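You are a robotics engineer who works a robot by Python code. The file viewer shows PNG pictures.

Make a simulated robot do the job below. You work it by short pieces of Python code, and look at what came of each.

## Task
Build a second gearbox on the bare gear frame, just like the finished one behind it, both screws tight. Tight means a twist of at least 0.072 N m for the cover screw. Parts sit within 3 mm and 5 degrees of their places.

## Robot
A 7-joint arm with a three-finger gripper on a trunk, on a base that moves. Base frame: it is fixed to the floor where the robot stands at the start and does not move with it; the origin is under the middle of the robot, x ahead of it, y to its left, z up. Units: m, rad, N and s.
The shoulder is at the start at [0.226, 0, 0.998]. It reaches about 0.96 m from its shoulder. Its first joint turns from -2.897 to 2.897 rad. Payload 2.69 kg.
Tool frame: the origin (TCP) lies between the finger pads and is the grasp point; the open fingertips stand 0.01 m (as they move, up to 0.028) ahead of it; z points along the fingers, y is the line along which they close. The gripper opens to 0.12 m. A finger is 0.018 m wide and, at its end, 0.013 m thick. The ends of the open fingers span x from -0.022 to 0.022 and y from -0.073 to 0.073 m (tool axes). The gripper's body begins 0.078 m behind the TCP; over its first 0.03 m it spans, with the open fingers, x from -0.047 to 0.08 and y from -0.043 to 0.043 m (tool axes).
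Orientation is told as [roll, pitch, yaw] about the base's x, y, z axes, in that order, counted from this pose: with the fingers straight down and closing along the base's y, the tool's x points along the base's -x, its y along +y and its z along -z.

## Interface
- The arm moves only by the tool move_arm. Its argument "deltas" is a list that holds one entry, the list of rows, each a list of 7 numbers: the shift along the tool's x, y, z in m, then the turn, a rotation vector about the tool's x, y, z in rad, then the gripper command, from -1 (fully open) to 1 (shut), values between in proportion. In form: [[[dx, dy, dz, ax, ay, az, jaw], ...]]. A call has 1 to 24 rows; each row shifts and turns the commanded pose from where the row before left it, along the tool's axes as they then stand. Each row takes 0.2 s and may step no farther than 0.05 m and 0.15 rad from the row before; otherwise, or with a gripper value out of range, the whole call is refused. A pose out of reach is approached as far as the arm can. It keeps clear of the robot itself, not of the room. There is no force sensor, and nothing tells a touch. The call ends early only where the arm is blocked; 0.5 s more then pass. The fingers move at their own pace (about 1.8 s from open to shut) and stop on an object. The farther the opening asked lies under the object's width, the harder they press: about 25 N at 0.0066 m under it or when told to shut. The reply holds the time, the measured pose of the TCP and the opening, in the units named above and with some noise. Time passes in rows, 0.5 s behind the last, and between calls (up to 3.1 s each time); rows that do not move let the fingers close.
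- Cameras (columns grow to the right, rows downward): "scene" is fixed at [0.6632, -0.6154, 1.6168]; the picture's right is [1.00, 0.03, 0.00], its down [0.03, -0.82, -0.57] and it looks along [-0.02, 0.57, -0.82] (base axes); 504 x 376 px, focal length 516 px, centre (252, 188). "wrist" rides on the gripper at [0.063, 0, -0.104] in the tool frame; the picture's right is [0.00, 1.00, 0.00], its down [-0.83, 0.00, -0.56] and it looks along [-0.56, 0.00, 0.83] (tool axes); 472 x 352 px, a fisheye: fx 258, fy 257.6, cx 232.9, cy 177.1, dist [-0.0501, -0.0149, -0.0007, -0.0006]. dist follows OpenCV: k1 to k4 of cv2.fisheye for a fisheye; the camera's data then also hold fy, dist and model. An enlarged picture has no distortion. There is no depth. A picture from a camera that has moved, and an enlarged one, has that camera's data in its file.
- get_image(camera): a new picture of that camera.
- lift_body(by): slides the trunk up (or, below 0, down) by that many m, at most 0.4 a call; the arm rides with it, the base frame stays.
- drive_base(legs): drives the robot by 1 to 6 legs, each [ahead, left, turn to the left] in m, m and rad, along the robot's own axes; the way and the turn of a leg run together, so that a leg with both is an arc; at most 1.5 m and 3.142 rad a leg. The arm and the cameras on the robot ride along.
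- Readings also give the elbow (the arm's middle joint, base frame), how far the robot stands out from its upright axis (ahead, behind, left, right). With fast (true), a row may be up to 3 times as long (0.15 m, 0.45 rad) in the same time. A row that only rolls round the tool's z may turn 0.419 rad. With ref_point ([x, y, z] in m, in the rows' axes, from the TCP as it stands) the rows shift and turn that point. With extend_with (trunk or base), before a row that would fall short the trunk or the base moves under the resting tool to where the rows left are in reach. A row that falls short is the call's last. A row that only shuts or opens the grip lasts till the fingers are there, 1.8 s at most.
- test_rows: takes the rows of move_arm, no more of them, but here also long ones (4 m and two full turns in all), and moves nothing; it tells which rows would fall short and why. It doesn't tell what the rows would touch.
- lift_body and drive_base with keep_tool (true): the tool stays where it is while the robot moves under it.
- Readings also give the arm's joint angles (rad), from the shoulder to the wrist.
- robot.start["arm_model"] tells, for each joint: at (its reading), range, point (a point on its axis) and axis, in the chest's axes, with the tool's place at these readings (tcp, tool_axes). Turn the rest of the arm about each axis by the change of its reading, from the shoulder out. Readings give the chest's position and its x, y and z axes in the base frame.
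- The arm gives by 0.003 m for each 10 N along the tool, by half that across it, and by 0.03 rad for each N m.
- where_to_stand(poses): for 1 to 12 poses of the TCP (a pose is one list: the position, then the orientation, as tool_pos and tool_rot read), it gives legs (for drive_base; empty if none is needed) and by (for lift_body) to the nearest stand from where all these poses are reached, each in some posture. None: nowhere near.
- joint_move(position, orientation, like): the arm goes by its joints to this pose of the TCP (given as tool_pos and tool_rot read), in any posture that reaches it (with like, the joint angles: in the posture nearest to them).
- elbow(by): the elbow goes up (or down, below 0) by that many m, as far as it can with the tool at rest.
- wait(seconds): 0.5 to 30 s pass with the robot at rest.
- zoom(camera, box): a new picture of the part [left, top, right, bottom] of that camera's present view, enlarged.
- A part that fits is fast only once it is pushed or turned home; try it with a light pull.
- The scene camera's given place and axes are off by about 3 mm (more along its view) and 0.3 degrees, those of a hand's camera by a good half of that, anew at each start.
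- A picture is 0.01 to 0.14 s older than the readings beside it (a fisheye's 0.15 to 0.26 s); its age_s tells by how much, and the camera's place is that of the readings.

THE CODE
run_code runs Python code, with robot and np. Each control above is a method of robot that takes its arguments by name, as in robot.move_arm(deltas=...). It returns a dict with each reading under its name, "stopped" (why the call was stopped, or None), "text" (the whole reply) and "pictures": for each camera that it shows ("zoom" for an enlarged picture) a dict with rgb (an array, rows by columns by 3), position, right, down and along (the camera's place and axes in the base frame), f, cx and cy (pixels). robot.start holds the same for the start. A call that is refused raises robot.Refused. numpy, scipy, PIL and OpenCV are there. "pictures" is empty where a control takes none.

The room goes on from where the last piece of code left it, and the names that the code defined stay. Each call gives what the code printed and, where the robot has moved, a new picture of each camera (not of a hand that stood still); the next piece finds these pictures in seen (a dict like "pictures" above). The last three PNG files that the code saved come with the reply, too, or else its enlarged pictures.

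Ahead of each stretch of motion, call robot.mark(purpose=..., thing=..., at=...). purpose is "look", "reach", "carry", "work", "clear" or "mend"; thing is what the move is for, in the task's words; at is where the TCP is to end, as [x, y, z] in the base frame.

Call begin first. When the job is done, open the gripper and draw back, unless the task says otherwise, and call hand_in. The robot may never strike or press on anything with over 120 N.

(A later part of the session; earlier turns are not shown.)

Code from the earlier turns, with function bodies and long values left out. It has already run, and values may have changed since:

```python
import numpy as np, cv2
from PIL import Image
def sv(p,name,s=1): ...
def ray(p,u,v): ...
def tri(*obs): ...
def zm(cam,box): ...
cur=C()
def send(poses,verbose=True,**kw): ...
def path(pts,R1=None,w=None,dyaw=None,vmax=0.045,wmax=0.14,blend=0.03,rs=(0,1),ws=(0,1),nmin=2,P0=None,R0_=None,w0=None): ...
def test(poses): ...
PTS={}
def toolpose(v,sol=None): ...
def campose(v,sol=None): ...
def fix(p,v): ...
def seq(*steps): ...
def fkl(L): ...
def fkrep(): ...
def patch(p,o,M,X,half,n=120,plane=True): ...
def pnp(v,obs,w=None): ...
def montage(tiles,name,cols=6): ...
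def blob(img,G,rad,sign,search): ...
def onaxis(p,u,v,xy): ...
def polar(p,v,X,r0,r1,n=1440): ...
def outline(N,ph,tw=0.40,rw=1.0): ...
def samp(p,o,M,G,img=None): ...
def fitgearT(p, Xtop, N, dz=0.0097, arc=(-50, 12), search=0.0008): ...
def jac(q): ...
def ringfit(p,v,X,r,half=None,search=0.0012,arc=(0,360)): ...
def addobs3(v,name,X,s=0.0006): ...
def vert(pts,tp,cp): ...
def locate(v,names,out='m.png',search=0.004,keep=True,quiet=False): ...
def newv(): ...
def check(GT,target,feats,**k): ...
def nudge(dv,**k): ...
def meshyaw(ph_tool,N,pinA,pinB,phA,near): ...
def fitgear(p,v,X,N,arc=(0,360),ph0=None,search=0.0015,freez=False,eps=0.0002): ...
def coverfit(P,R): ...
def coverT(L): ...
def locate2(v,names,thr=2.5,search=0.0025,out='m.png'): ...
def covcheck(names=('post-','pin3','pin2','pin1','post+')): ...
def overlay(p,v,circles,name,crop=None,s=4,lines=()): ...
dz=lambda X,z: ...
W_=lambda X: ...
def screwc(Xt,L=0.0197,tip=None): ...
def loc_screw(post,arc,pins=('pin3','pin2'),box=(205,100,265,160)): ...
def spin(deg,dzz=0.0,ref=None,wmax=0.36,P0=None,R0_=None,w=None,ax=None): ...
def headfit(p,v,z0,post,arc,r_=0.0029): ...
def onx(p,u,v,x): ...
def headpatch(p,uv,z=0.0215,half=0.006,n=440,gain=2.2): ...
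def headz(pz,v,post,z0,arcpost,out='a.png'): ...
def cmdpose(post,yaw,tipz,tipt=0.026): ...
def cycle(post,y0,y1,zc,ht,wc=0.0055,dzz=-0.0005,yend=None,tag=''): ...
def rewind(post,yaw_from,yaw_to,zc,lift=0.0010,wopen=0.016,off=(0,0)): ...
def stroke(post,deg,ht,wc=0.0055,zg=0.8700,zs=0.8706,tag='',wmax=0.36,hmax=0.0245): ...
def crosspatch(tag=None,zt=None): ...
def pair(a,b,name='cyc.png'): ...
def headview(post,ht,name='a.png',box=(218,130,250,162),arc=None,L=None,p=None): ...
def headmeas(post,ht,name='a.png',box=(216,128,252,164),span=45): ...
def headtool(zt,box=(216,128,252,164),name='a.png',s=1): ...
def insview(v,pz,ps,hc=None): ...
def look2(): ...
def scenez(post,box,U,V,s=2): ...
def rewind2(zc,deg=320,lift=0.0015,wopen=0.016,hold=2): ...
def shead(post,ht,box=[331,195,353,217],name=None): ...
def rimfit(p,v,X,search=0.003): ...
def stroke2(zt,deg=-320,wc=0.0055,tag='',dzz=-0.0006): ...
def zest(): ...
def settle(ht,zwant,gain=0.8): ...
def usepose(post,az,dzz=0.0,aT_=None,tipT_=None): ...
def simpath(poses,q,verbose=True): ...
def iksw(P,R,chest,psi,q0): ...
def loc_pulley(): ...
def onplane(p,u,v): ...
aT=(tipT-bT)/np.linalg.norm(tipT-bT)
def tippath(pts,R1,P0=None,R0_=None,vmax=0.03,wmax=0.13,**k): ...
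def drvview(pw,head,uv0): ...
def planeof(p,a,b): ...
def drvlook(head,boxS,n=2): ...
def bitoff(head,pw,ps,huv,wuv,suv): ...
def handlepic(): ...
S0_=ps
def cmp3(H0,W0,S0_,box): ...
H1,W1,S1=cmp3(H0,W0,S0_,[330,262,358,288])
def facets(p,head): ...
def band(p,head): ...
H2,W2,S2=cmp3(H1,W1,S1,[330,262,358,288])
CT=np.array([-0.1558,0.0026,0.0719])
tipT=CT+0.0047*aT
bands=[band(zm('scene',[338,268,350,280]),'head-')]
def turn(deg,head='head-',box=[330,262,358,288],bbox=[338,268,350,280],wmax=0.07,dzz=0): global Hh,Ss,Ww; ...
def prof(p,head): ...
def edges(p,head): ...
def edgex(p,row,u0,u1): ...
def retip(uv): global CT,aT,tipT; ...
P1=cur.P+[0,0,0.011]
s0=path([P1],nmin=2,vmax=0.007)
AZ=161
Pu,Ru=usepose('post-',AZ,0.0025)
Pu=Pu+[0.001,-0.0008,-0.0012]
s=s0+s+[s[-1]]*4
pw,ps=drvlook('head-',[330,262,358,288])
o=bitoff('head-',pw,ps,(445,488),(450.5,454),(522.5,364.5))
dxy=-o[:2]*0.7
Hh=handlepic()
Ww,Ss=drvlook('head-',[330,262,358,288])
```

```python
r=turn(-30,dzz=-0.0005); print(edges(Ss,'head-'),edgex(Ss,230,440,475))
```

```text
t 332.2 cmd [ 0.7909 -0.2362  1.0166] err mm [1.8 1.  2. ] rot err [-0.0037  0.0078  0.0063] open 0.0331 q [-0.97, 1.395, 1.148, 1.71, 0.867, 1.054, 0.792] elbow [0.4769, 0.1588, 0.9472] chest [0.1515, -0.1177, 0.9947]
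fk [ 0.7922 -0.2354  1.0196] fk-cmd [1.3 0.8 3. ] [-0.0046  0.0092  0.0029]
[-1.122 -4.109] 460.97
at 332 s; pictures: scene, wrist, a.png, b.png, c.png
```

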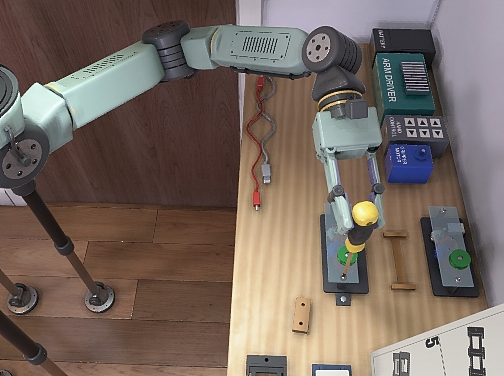

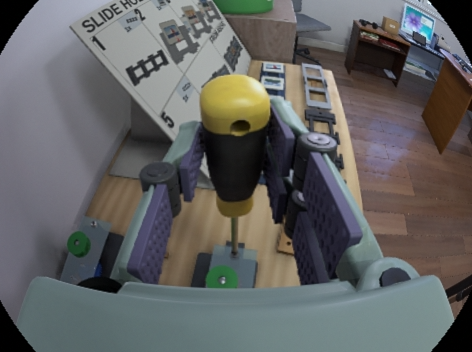

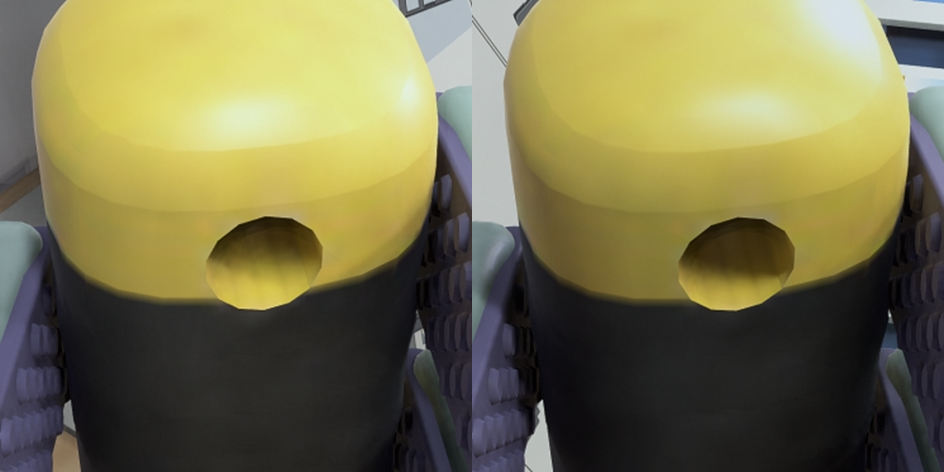

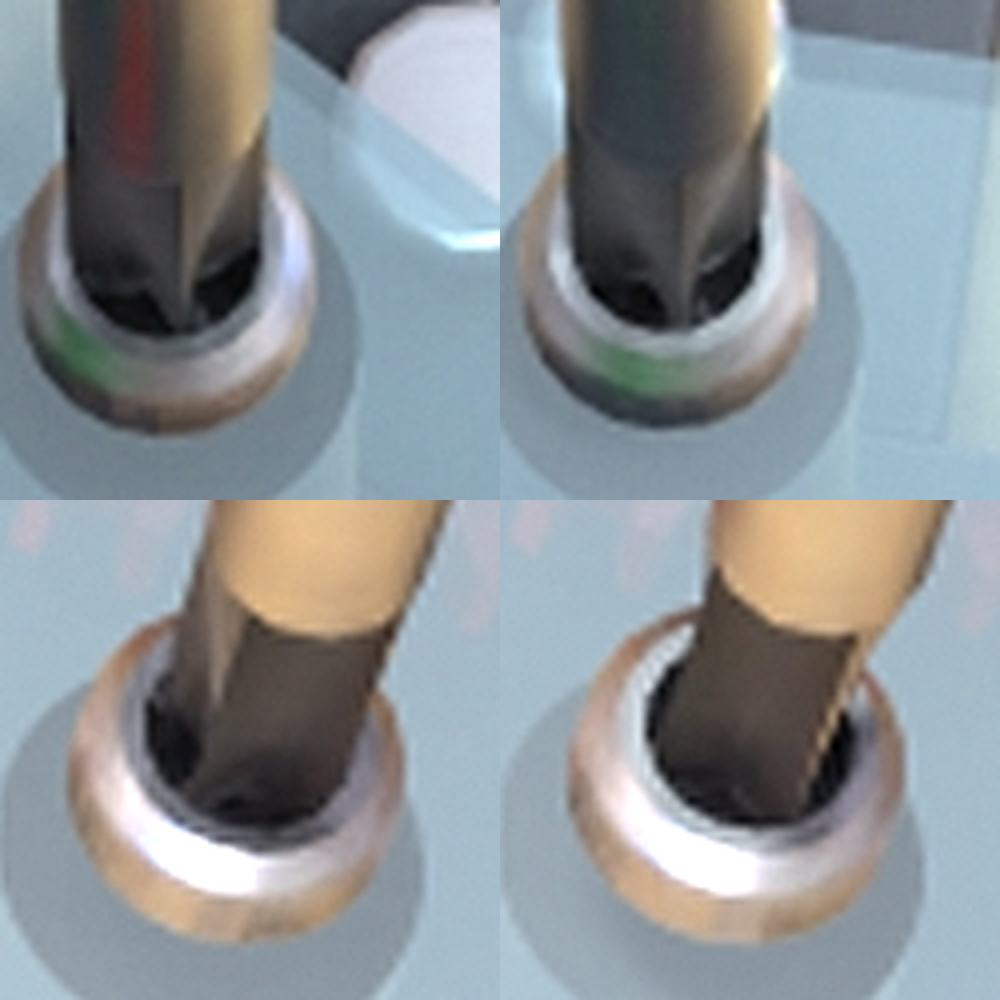

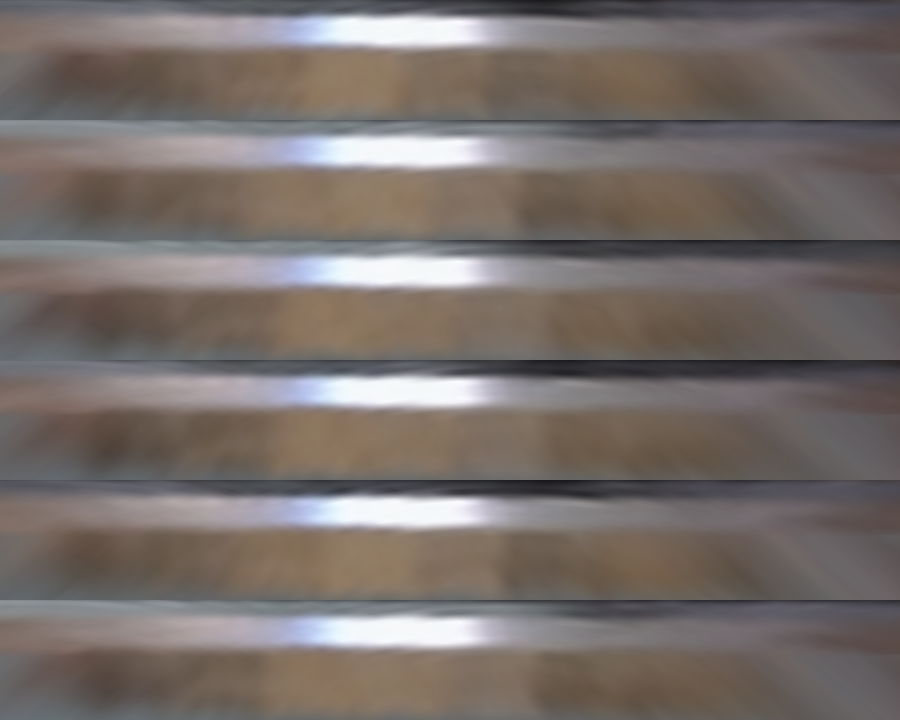

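```python
r=send([(cur.P+[0,0,0.0006],cur.R,cur.w),(cur.P+[0,0,0.0006],cur.R,0.0324),(cur.P+[0,0,0.0006],cur.R,0.0324)]); fkrep()
Hh,Ww,Ss=cmp3(Hh,Ww,Ss,[330,262,358,288]); import shutil; Image.open('a.png').save('a0.png')
r=turn(-10,wmax=0.04)
```

```text
t 333.3 cmd [ 0.7909 -0.2362  1.0172] err mm [ 1.4 -1.2  0.5] rot err [-0.0021  0.0034  0.0035] open 0.0333 q [-0.969, 1.391, 1.15, 1.712, 0.874, 1.052, 0.796] elbow [0.4766, 0.1596, 0.9431] chest [0.1519, -0.1178, 0.9946]
fk [ 0.7931 -0.2364  1.0168] fk-cmd [ 2.2 -0.2 -0.5] [-0.0018  0.0045  0.0027]
t 335.2 cmd [ 0.7941 -0.2357  1.0172] err mm [1.2 0.4 0.1] rot err [-0.0056  0.0021  0.0027] open 0.0339 q [-0.869, 1.382, 1.108, 1.543, 0.782, 1.25, 0.951] elbow [0.5027, 0.1356, 0.9411] chest [0.1518, -0.1178, 0.9946]
fk [ 0.7956 -0.2359  1.0168] fk-cmd [ 1.4 -0.2 -0.4] [-0.0058  0.0029  0.0035]
at 335 s; pictures: scene, wrist, a.png, b.png, c.png
```

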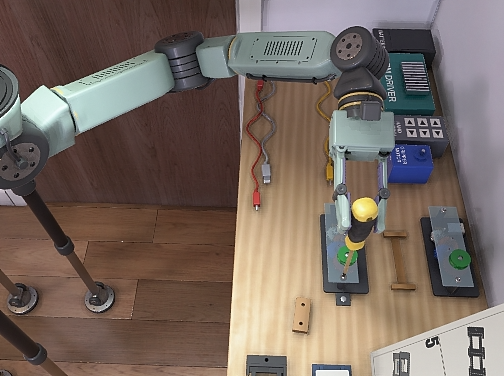

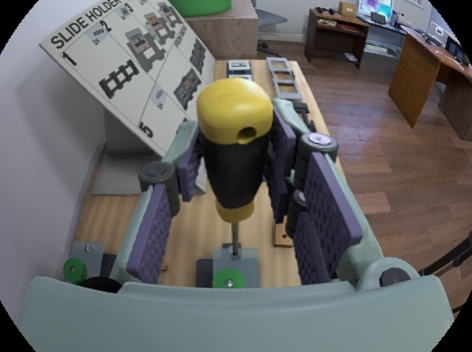

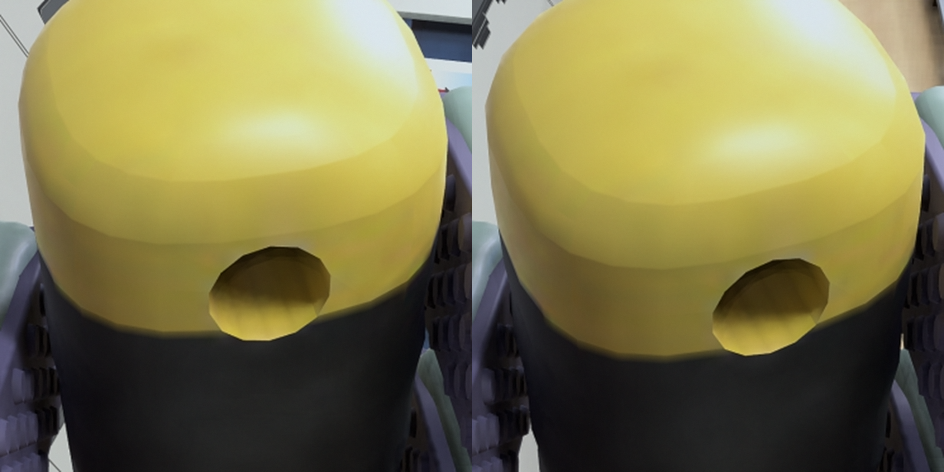

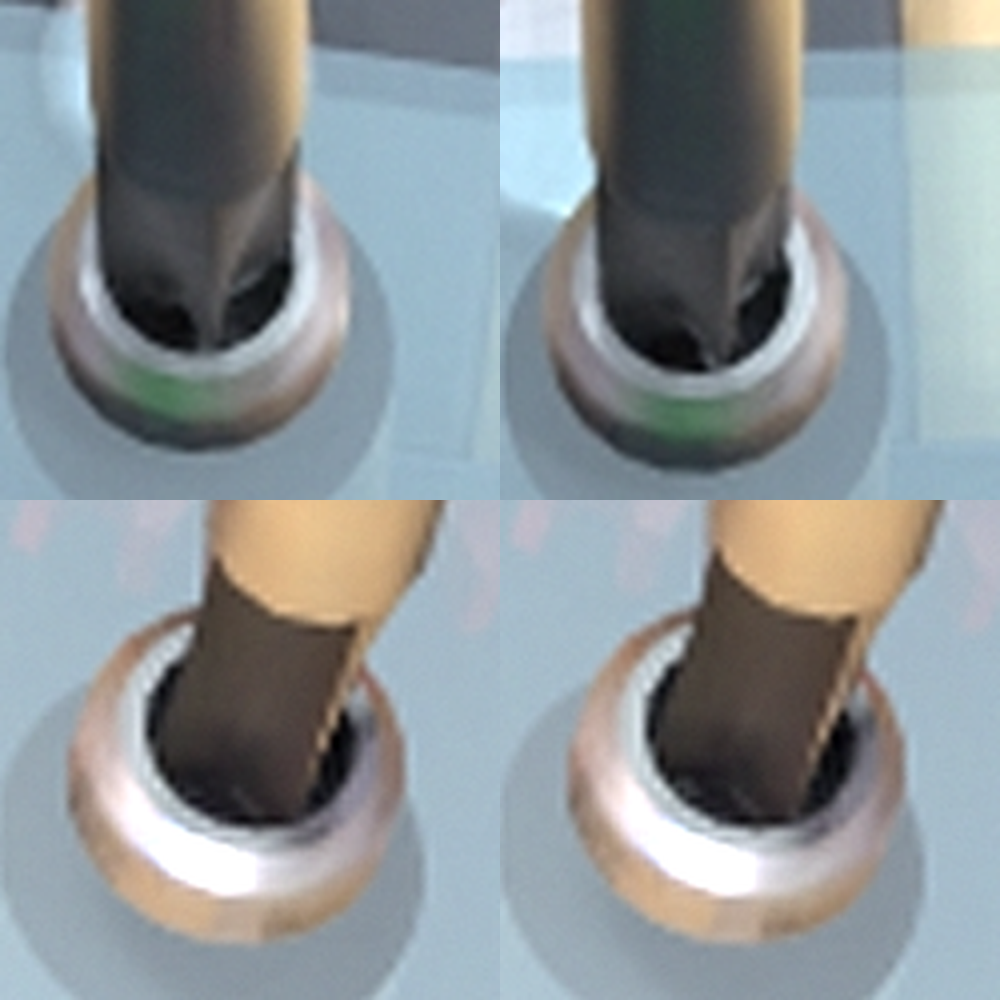

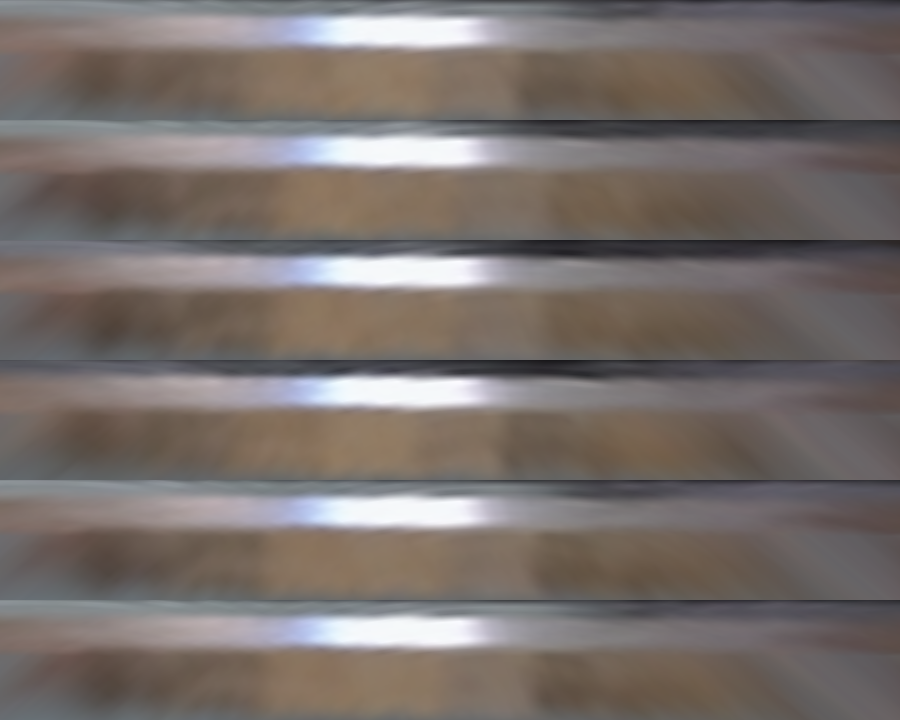

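```python
r=send([(cur.P,cur.R,0.0292),(cur.P,cur.R,0.0292),(cur.P+[0,0,-0.001],cur.R,0.0292)]); fkrep()
Hh,Ww,Ss=cmp3(Hh,Ww,Ss,[330,262,358,288])
r=turn(-9,wmax=0.04)
```

```text
t 336.5 cmd [ 0.7941 -0.2357  1.0162] err mm [1.5 0.4 1.2] rot err [-0.0026  0.0025  0.0078] open 0.0339 q [-0.871, 1.382, 1.108, 1.546, 0.784, 1.248, 0.949] elbow [0.5047, 0.1367, 0.9436] chest [0.1517, -0.1178, 0.9947]
fk [ 0.7953 -0.2356  1.017 ] fk-cmd [1.1 0.1 0.7] [-0.0048  0.002   0.0059]
t 338.3 cmd [ 0.7971 -0.2358  1.0162] err mm [0.6 0.4 0.2] rot err [-0.0023  0.0069  0.0105] open 0.0339 q [-0.773, 1.401, 1.086, 1.379, 0.717, 1.428, 1.061] elbow [0.5295, 0.1105, 0.9493] chest [0.1518, -0.1178, 0.9946]
fk [ 0.7979 -0.236   1.0167] fk-cmd [ 0.8 -0.2  0.5] [-0.0023  0.0094  0.0077]
at 338 s; pictures: scene, wrist, a.png, b.png, c.png
```

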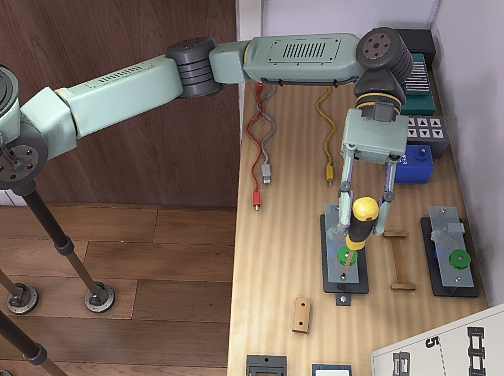

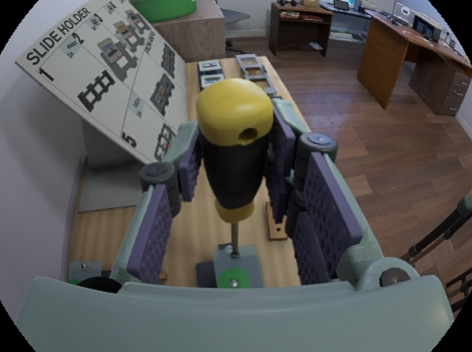

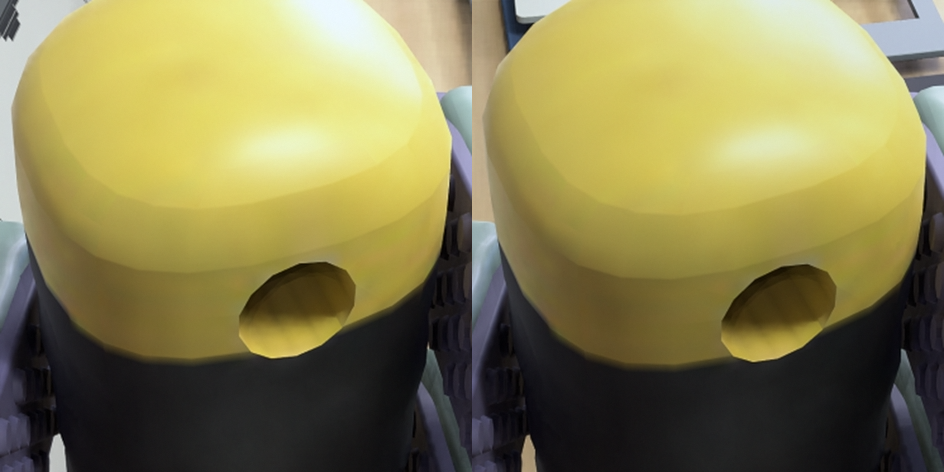

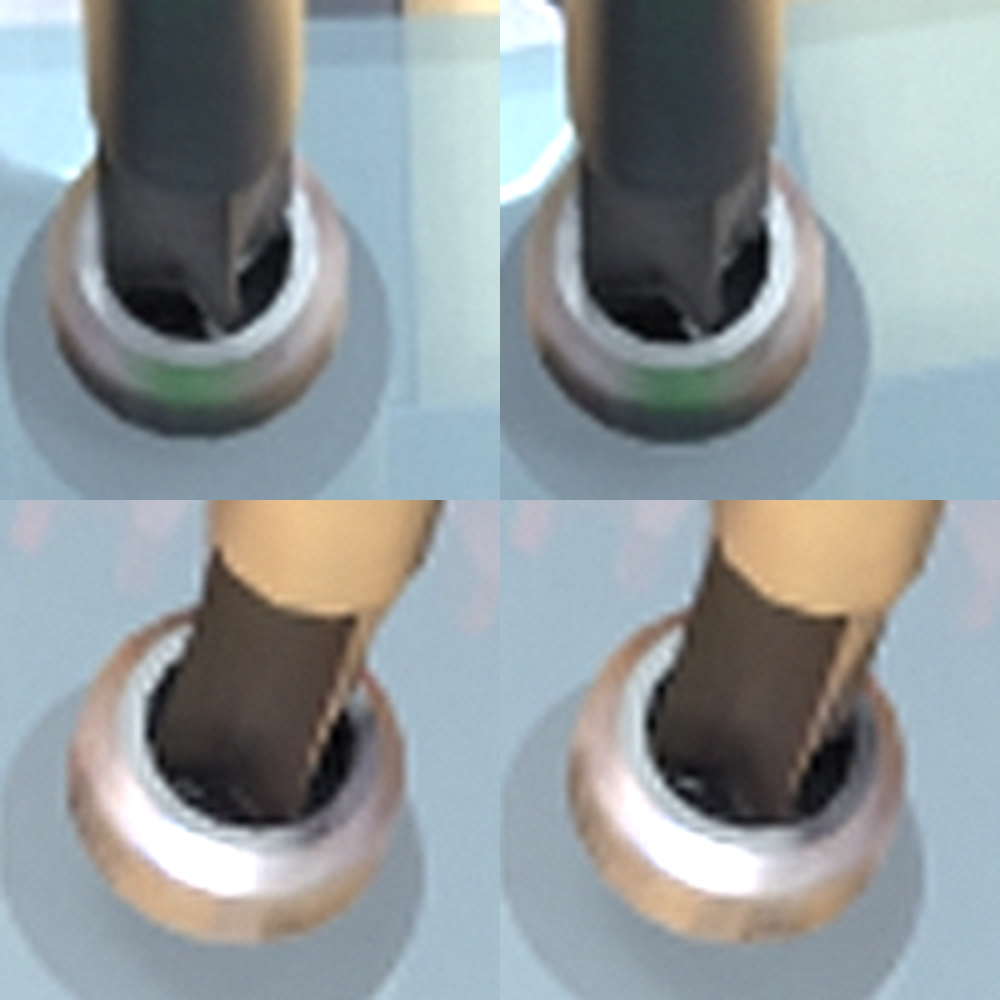

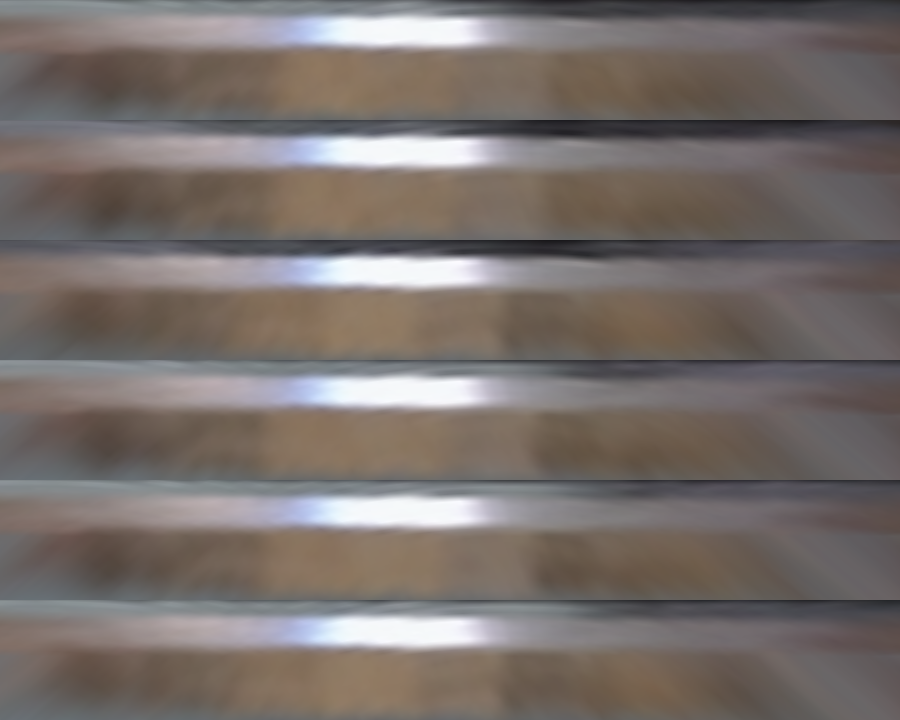

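```python
r=send([(cur.P,cur.R,0.022)]); 
pw,ps=drvlook('head-',[330,262,358,288]); sc=zm('scene',[330,170,410,290]); sv(sc,'b.png',2); ph=zm('wrist',[160,60,310,280]); sv(ph,'c.png',2)
```

```text
t 338.9 cmd [ 0.7971 -0.2358  1.0162] err mm [0.4 0.4 0.2] rot err [-0.0014  0.006   0.0024] open 0.0339 q [-0.771, 1.401, 1.086, 1.377, 0.717, 1.431, 1.065] elbow [0.5314, 0.1118, 0.9503] chest [0.1518, -0.1178, 0.9946]
at 339 s; pictures: scene, wrist, a.png, b.png, c.png
```

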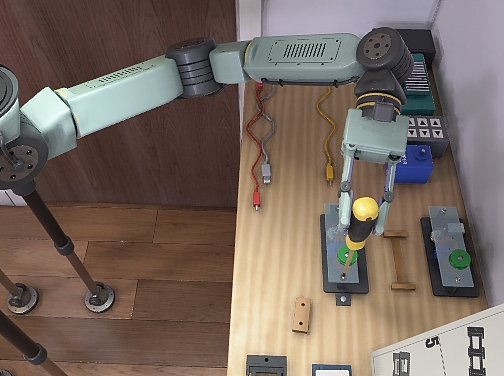

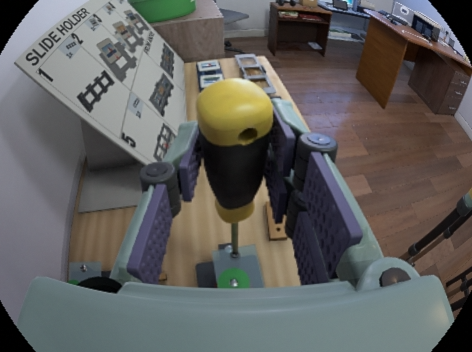

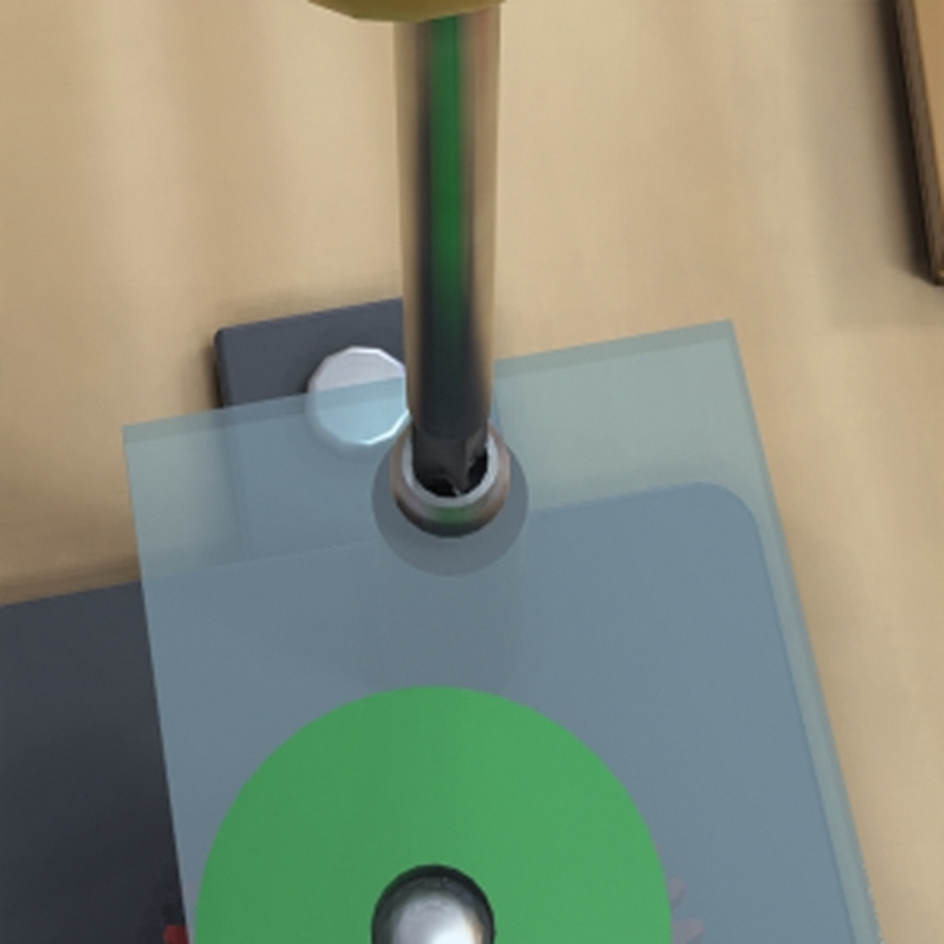

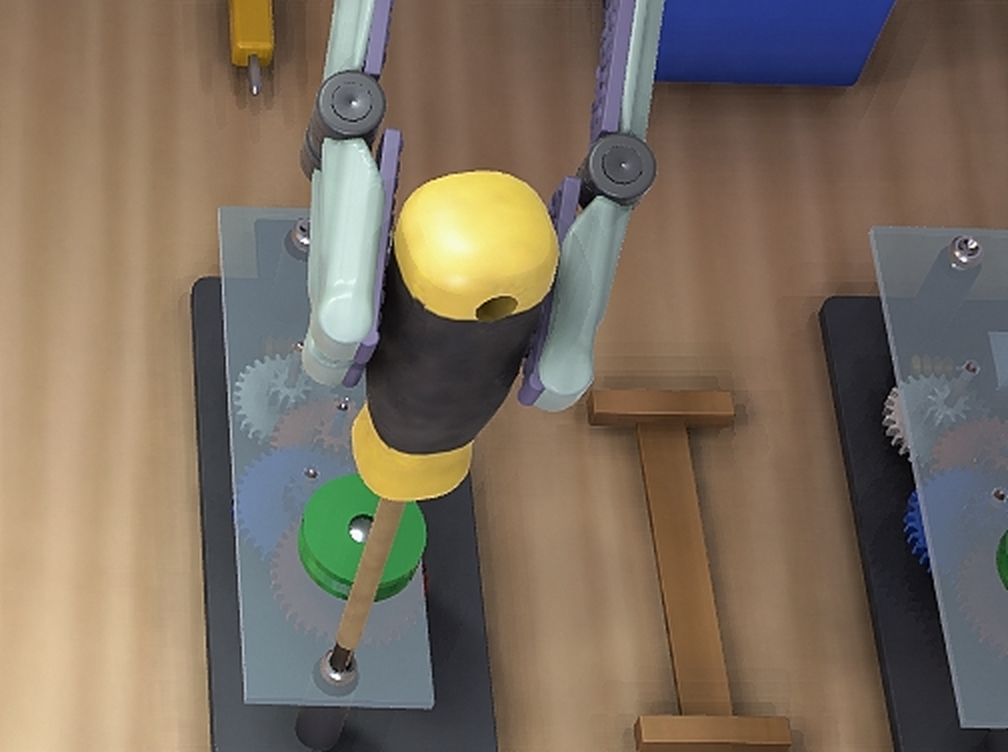

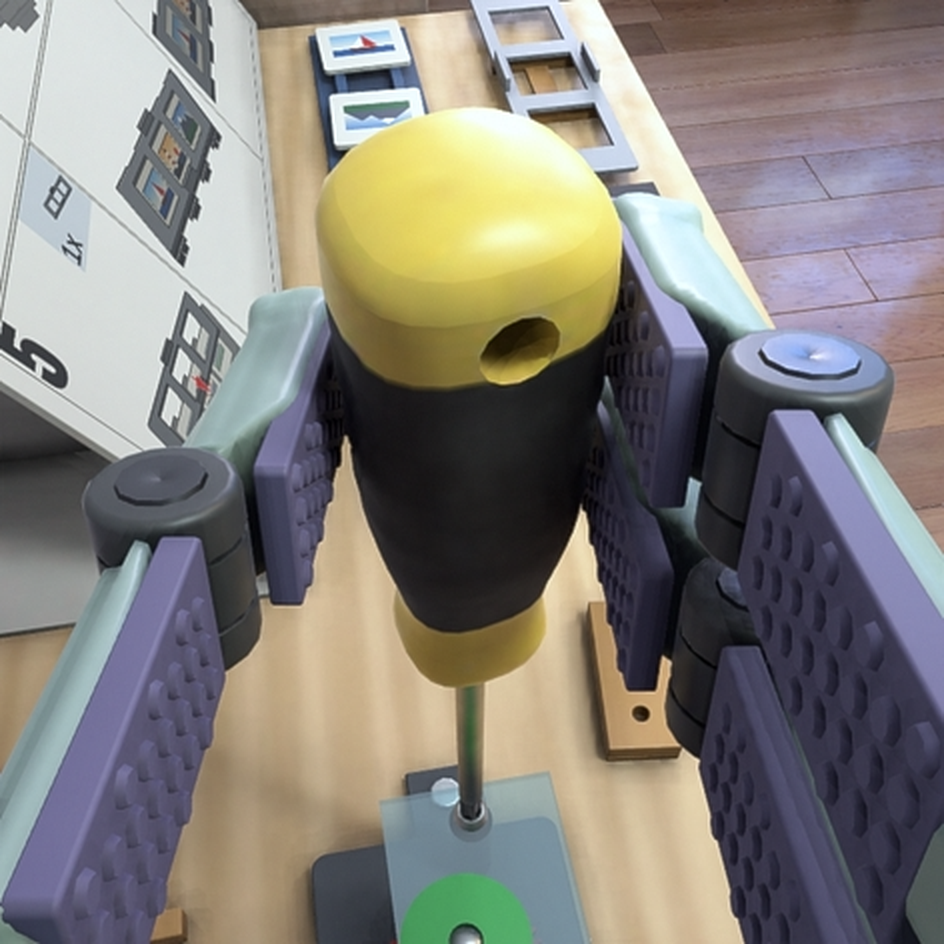

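```python
v=drvview(pw,'head-',(450,464)); P,R=toolpose(v)
Bt,e=tri((fix(ph,v),469/2,198/2),(fix(sc,'S'),477/2,239/2)); C=PTS['head-']+[0,0,0.0007]
ax=(C-Bt)/np.linalg.norm(C-Bt); print('butt',Bt,e,'axis',ax,'len',np.linalg.norm(C-Bt))
CT=R.T@(C-P); aT=R.T@ax; tipT=CT+0.0047*aT; print('CT',CT,'aT',aT,'offset of hand',((P-cur.P)*1e3).round(1))
AZ=143; Pu,Ru=usepose('post+',AZ,0.0025); Pu=Pu+[0.0005,-0.0008,0]; Th=Pu+Ru@tipT; T0=cur.P+cur.R@tipT
robot.mark(purpose='carry',thing='screwdriver',at=usepose('post+',AZ,-0.004)[0].tolist())
P1=cur.P+[0,0,0.012]; s0=path([P1],nmin=2,vmax=0.007)
s=tippath([T0+[-0.004,0.012,0.032],Th+[0,-0.01,0.024],Th+[0,0,0.008],Th],Ru,P0=P1,R0_=cur.R,vmax=0.03,wmax=0.14,rs=(0,0.85),blend=0.012); s=s0+s+[s[-1]]*4
print(np.array([P+R@tipT for P,R,w in s]).round(3))
test(s); r=send(s); fkrep()
BOXP=[327,197,355,223]; BBP=[335,204,347,216]
pw,ps=drvlook('head+',BOXP)
```

```text
view shift [-0.6 -0.9  0. ] 0.55
butt [ 0.795  -0.2486  1.0436] [0.0002, 0.0002] axis [-0.0036 -0.0287 -0.9996] len 0.19487411333502977
CT [-0.1531  0.0011  0.0703] aT [-0.938   0.0077  0.3466] offset of hand [-0.1 -0.9  0.1]
[[ 0.796 -0.253  0.85 ]
 [ 0.796 -0.253  0.856]
 [ 0.794 -0.25   0.862]
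 [ 0.792 -0.242  0.872]
 [ 0.792 -0.226  0.876]
 [ 0.793 -0.21   0.876]
 [ 0.793 -0.193  0.875]
 [ 0.793 -0.177  0.875]
 [ 0.794 -0.16   0.875]
 [ 0.794 -0.144  0.875]
 [ 0.795 -0.129  0.869]
 [ 0.795 -0.123  0.857]
 [ 0.795 -0.123  0.851]
 [ 0.795 -0.123  0.851]
 [ 0.795 -0.123  0.851]
 [ 0.795 -0.123  0.851]
 [ 0.795 -0.123  0.851]]
17 every row is in reach
t 342.4 cmd [ 0.7844 -0.1153  1.0233] err mm [ 2.3 -0.5  1. ] rot err [-0.0003 -0.0013  0.0025] open 0.0339 q [-1.484, 1.829, 1.379, 2.171, 1.415, 0.367, -0.168] elbow [0.3143, 0.2247, 1.0949] chest [0.1528, -0.1166, 0.9934]
fk [ 0.7871 -0.1149  1.0241] fk-cmd [2.8 0.4 0.8] [-0.0007  0.0006  0.0011]
at 342 s; pictures: scene, wrist, a.png, b.png
```

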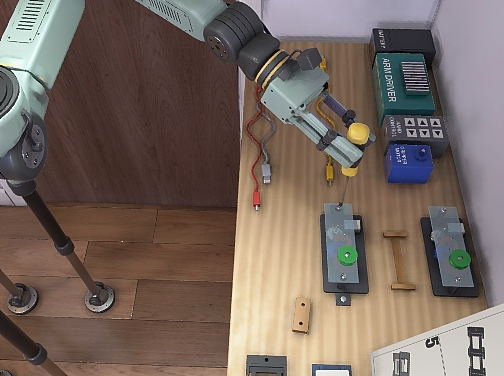

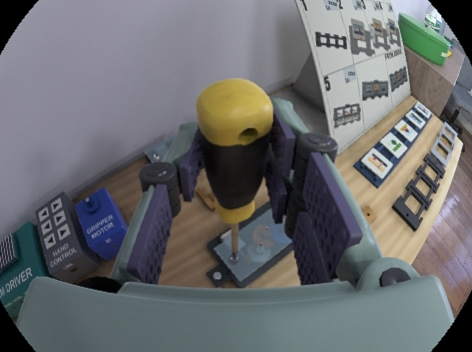

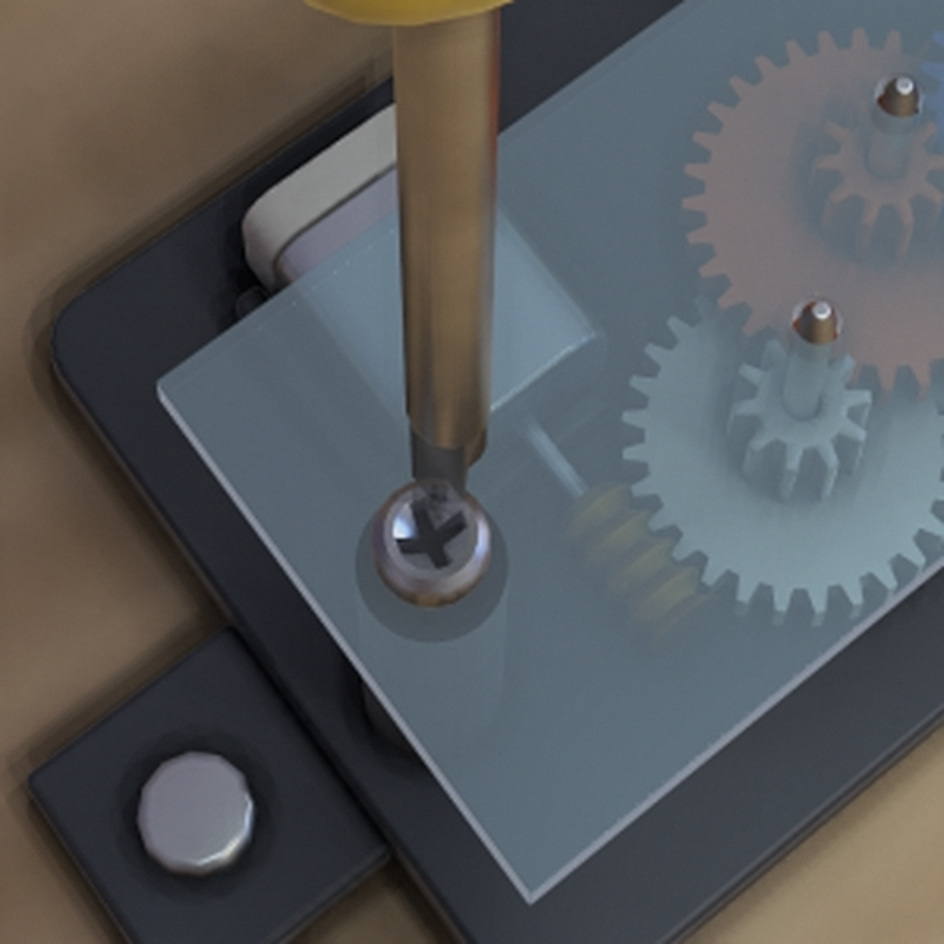

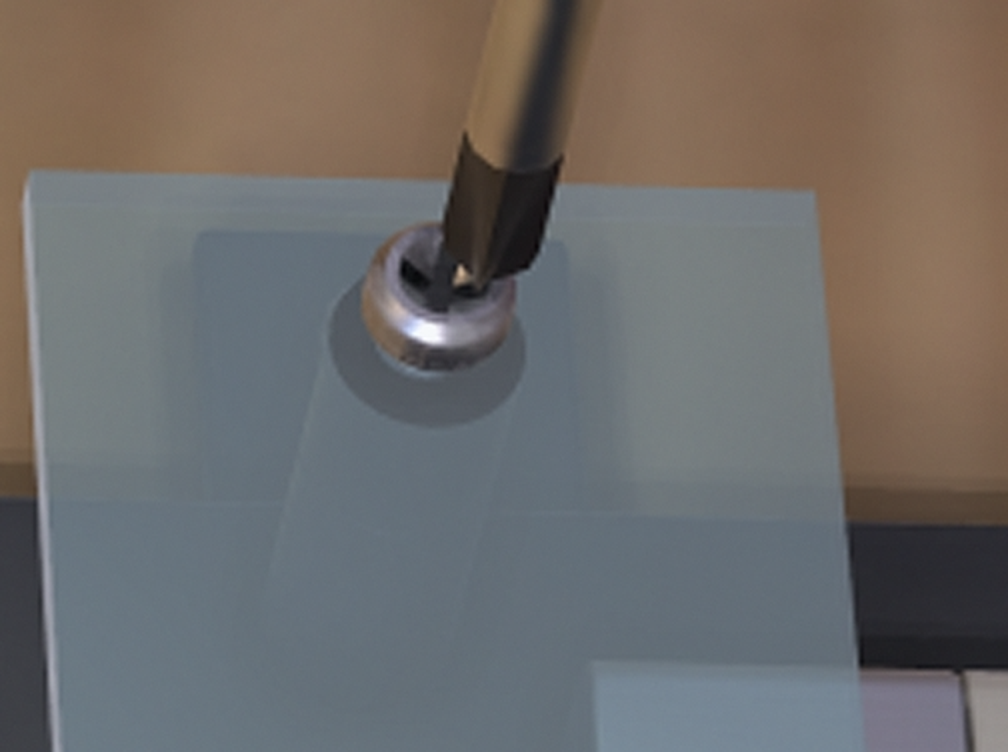

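```python
o=bitoff('head+',pw,ps,(431,534),(448,467),(490,253))
dxy=-o[:2]*0.75
robot.mark(purpose='work',thing='cover screw 2',at=usepose('post+',AZ,-0.004)[0].tolist())
r=send(seq(dict(pts=[cur.P+[*dxy,-(o[2]-0.0045)]],nmin=3),('hold',4))); fkrep()
pw,ps=drvlook('head+',BOXP)
```

```text
view shift [-1.4 -1.8  0. ] 0.77
corners off mm [ 1.62 -2.7   6.77] [0.0003, 0.0003] tool [-0.1543  0.0009  0.0707] | by hand pose [ 1.53 -2.91  8.  ] scene head [441. 275.]
t 343.9 cmd [ 0.7832 -0.1132  1.021 ] err mm [ 2.  -0.5  1. ] rot err [-0.0003 -0.0013  0.0025] open 0.0339 q [-1.489, 1.82, 1.382, 2.175, 1.415, 0.367, -0.157] elbow [0.3115, 0.2241, 1.0858] chest [0.1528, -0.1166, 0.9934]
fk [ 0.7859 -0.1133  1.0214] fk-cmd [ 2.7 -0.   0.4] [-0.0004 -0.001  -0.0007]
at 344 s; pictures: scene, wrist, a.png, b.png
```

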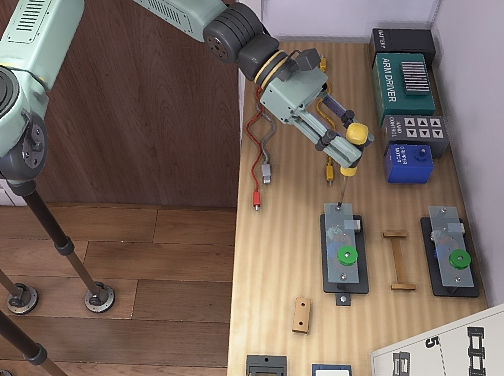

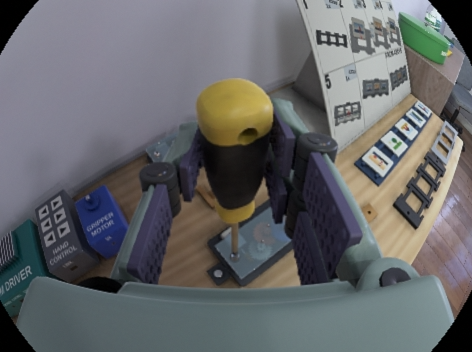

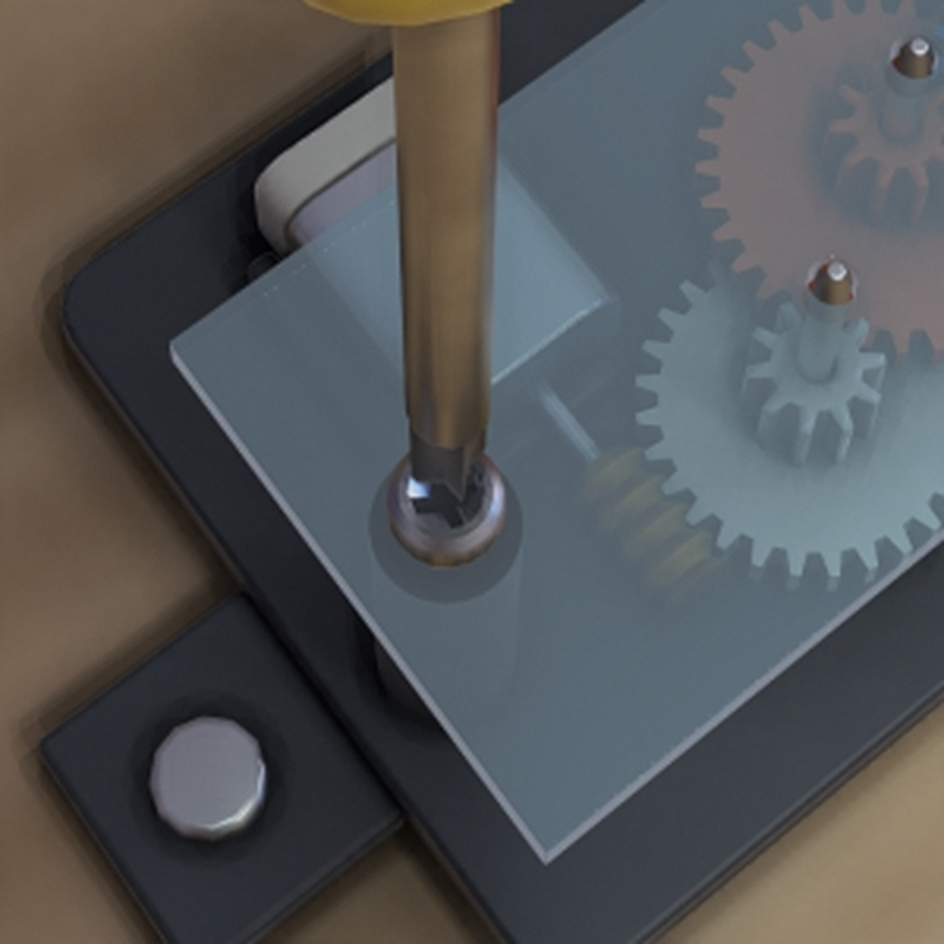

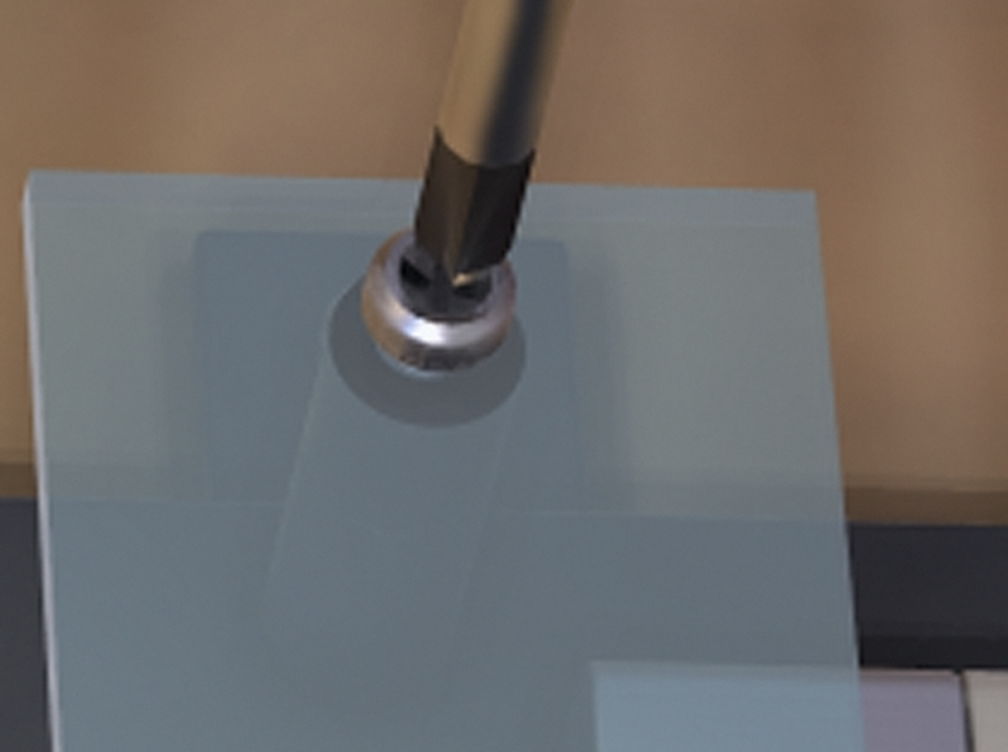

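```python
o=bitoff('head+',pw,ps,(446,494),(448,467),(462,248))
CT=np.array([-0.1540,0.0009,0.0706]); tipT=CT+0.0047*aT
dxy=-o[:2]*0.7
r=send(seq(dict(pts=[cur.P+[*dxy,-0.0015],cur.P+[*dxy,-o[2]-0.0020]],nmin=5),('hold',3))); fkrep()
Hh=handlepic(); Ww=zm('wrist',[215,232,258,275]); Ss=zm('scene',BOXP); bands=[band(zm('scene',BBP),'head+')]
def cmp3(H0,W0,S0_,box):
    H1=handlepic(); W1=zm('wrist',[215,232,258,275]); S1=zm('scene',box)
    pair(H0,H1,'a.png')
    def crop(p,b,k): return Image.fromarray(np.clip(p['rgb']*1.5,0,255).astype(np.uint8)).crop(b).resize(((b[2]-b[0])*k,(b[3]-b[1])*k),Image.LANCZOS)
    W=Image.new('RGB',(1000,1000))
    W.paste(crop(W0,(175,183,275,283),5),(0,0)); W.paste(crop(W1,(175,183,275,283),5),(500,0))
    W.paste(crop(S0_,(158,80,283,205),4),(0,500)); W.paste(crop(S1,(158,80,283,205),4),(500,500)); W.save('b.png'); return H1,W1,S1
r=turn(-40,'head+',BOXP,BBP)
```

```text
view shift [-1.3 -1.6  0. ] 0.42
corners off mm [ 0.53 -0.58  3.98] [0.0002, 0.0002] tool [-0.1546  0.0009  0.0708] | by hand pose [ 0.43 -0.7   5.57] scene head [441. 275.]
t 345.6 cmd [ 0.7828 -0.1128  1.0151] err mm [ 1.  -1.4  3.7] rot err [-0.0032 -0.0055  0.0005] open 0.0339 q [-1.494, 1.815, 1.393, 2.182, 1.429, 0.354, -0.161] elbow [0.3115, 0.229, 1.0884] chest [0.1526, -0.1166, 0.9935]
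fk [ 0.7848 -0.1123  1.0176] fk-cmd [2.  0.5 2.6] [-0.0038 -0.0054 -0.0003]
t 348.7 cmd [ 0.79   -0.1078  1.0151] err mm [ 0.6 -0.8  2.3] rot err [0.0015 0.0011 0.0079] open 0.0336 q [-1.15, 1.401, 1.122, 1.616, 0.787, 1.23, 0.904] elbow [0.4266, 0.1966, 0.9492] chest [0.1526, -0.1165, 0.9935]
fk [ 0.7921 -0.1065  1.0172] fk-cmd [2.1 1.4 2.1] [0.001  0.0016 0.0032]
at 349 s; pictures: scene, wrist, a.png, b.png, c.png
```

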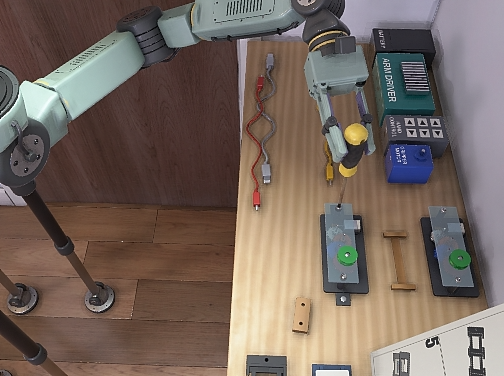

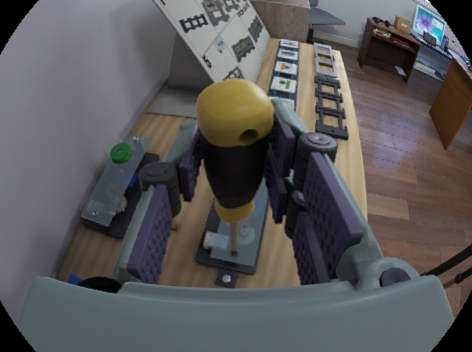

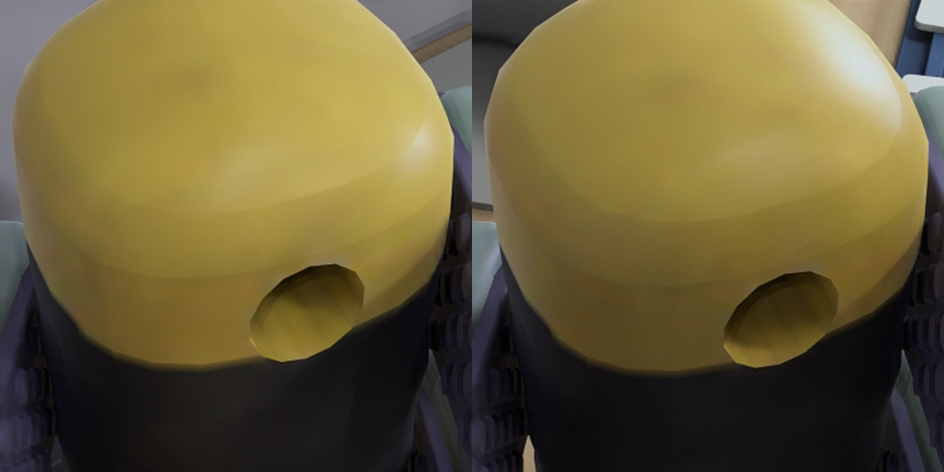

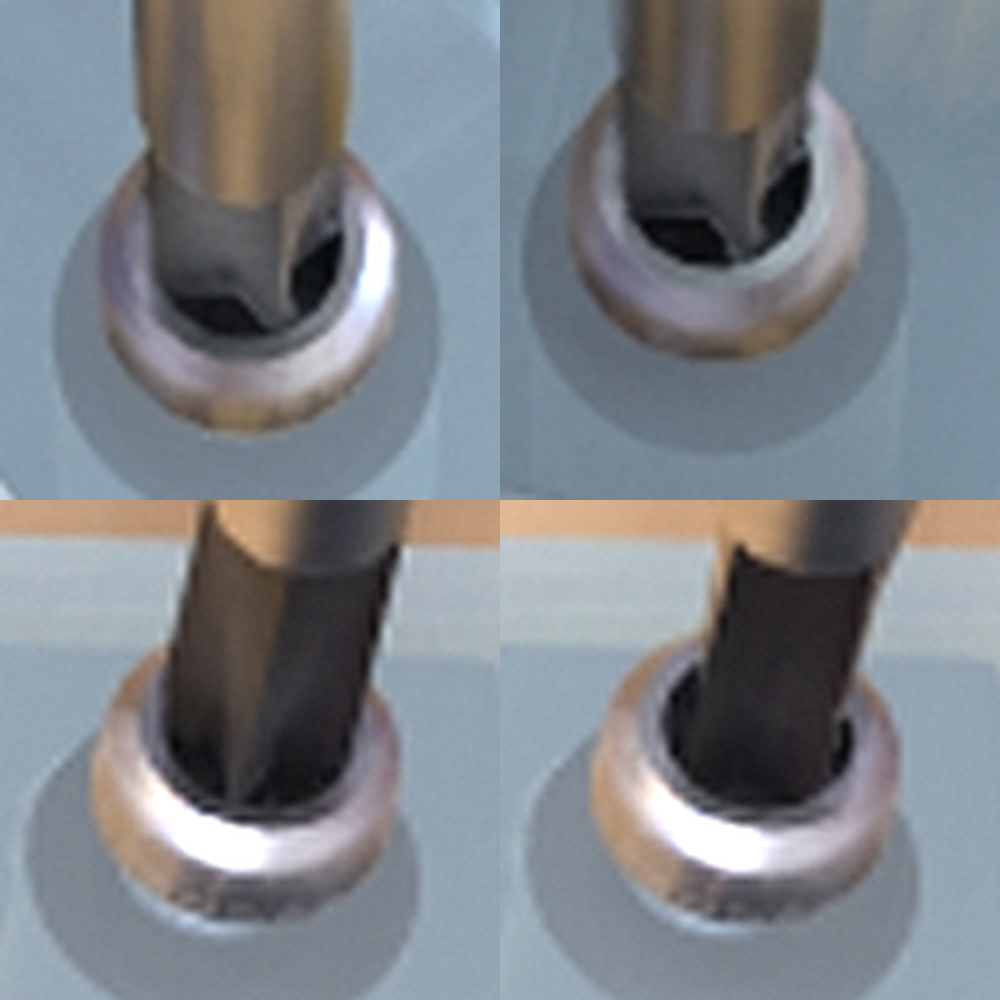

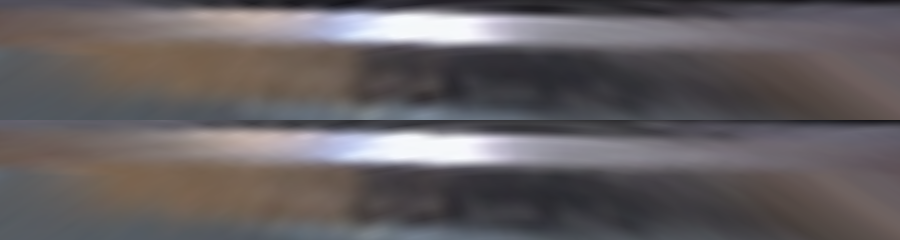

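```python
print('start',edges(ps,'head+'),'now',edges(Ss,'head+'))
r=turn(-36,'head+',BOXP,BBP,dzz=-0.0003); print(edges(Ss,'head+'))
```

```text
start [-1.104 -3.66 ] now [-1.107 -3.688]
t 351.6 cmd [ 0.798  -0.1083  1.0148] err mm [1.6 0.6 2.4] rot err [ 0.0023 -0.0017  0.004 ] open 0.0336 q [-0.728, 1.511, 1.08, 0.923, 0.62, 1.946, 1.335] elbow [0.5403, 0.1012, 0.9907] chest [0.1526, -0.1166, 0.9935]
fk [ 0.8004 -0.1064  1.0169] fk-cmd [2.5 1.9 2.1] [ 0.0023 -0.0017  0.0053]
[-1.111 -3.703]
at 352 s; pictures: scene, wrist, a.png, b.png, c.png
```

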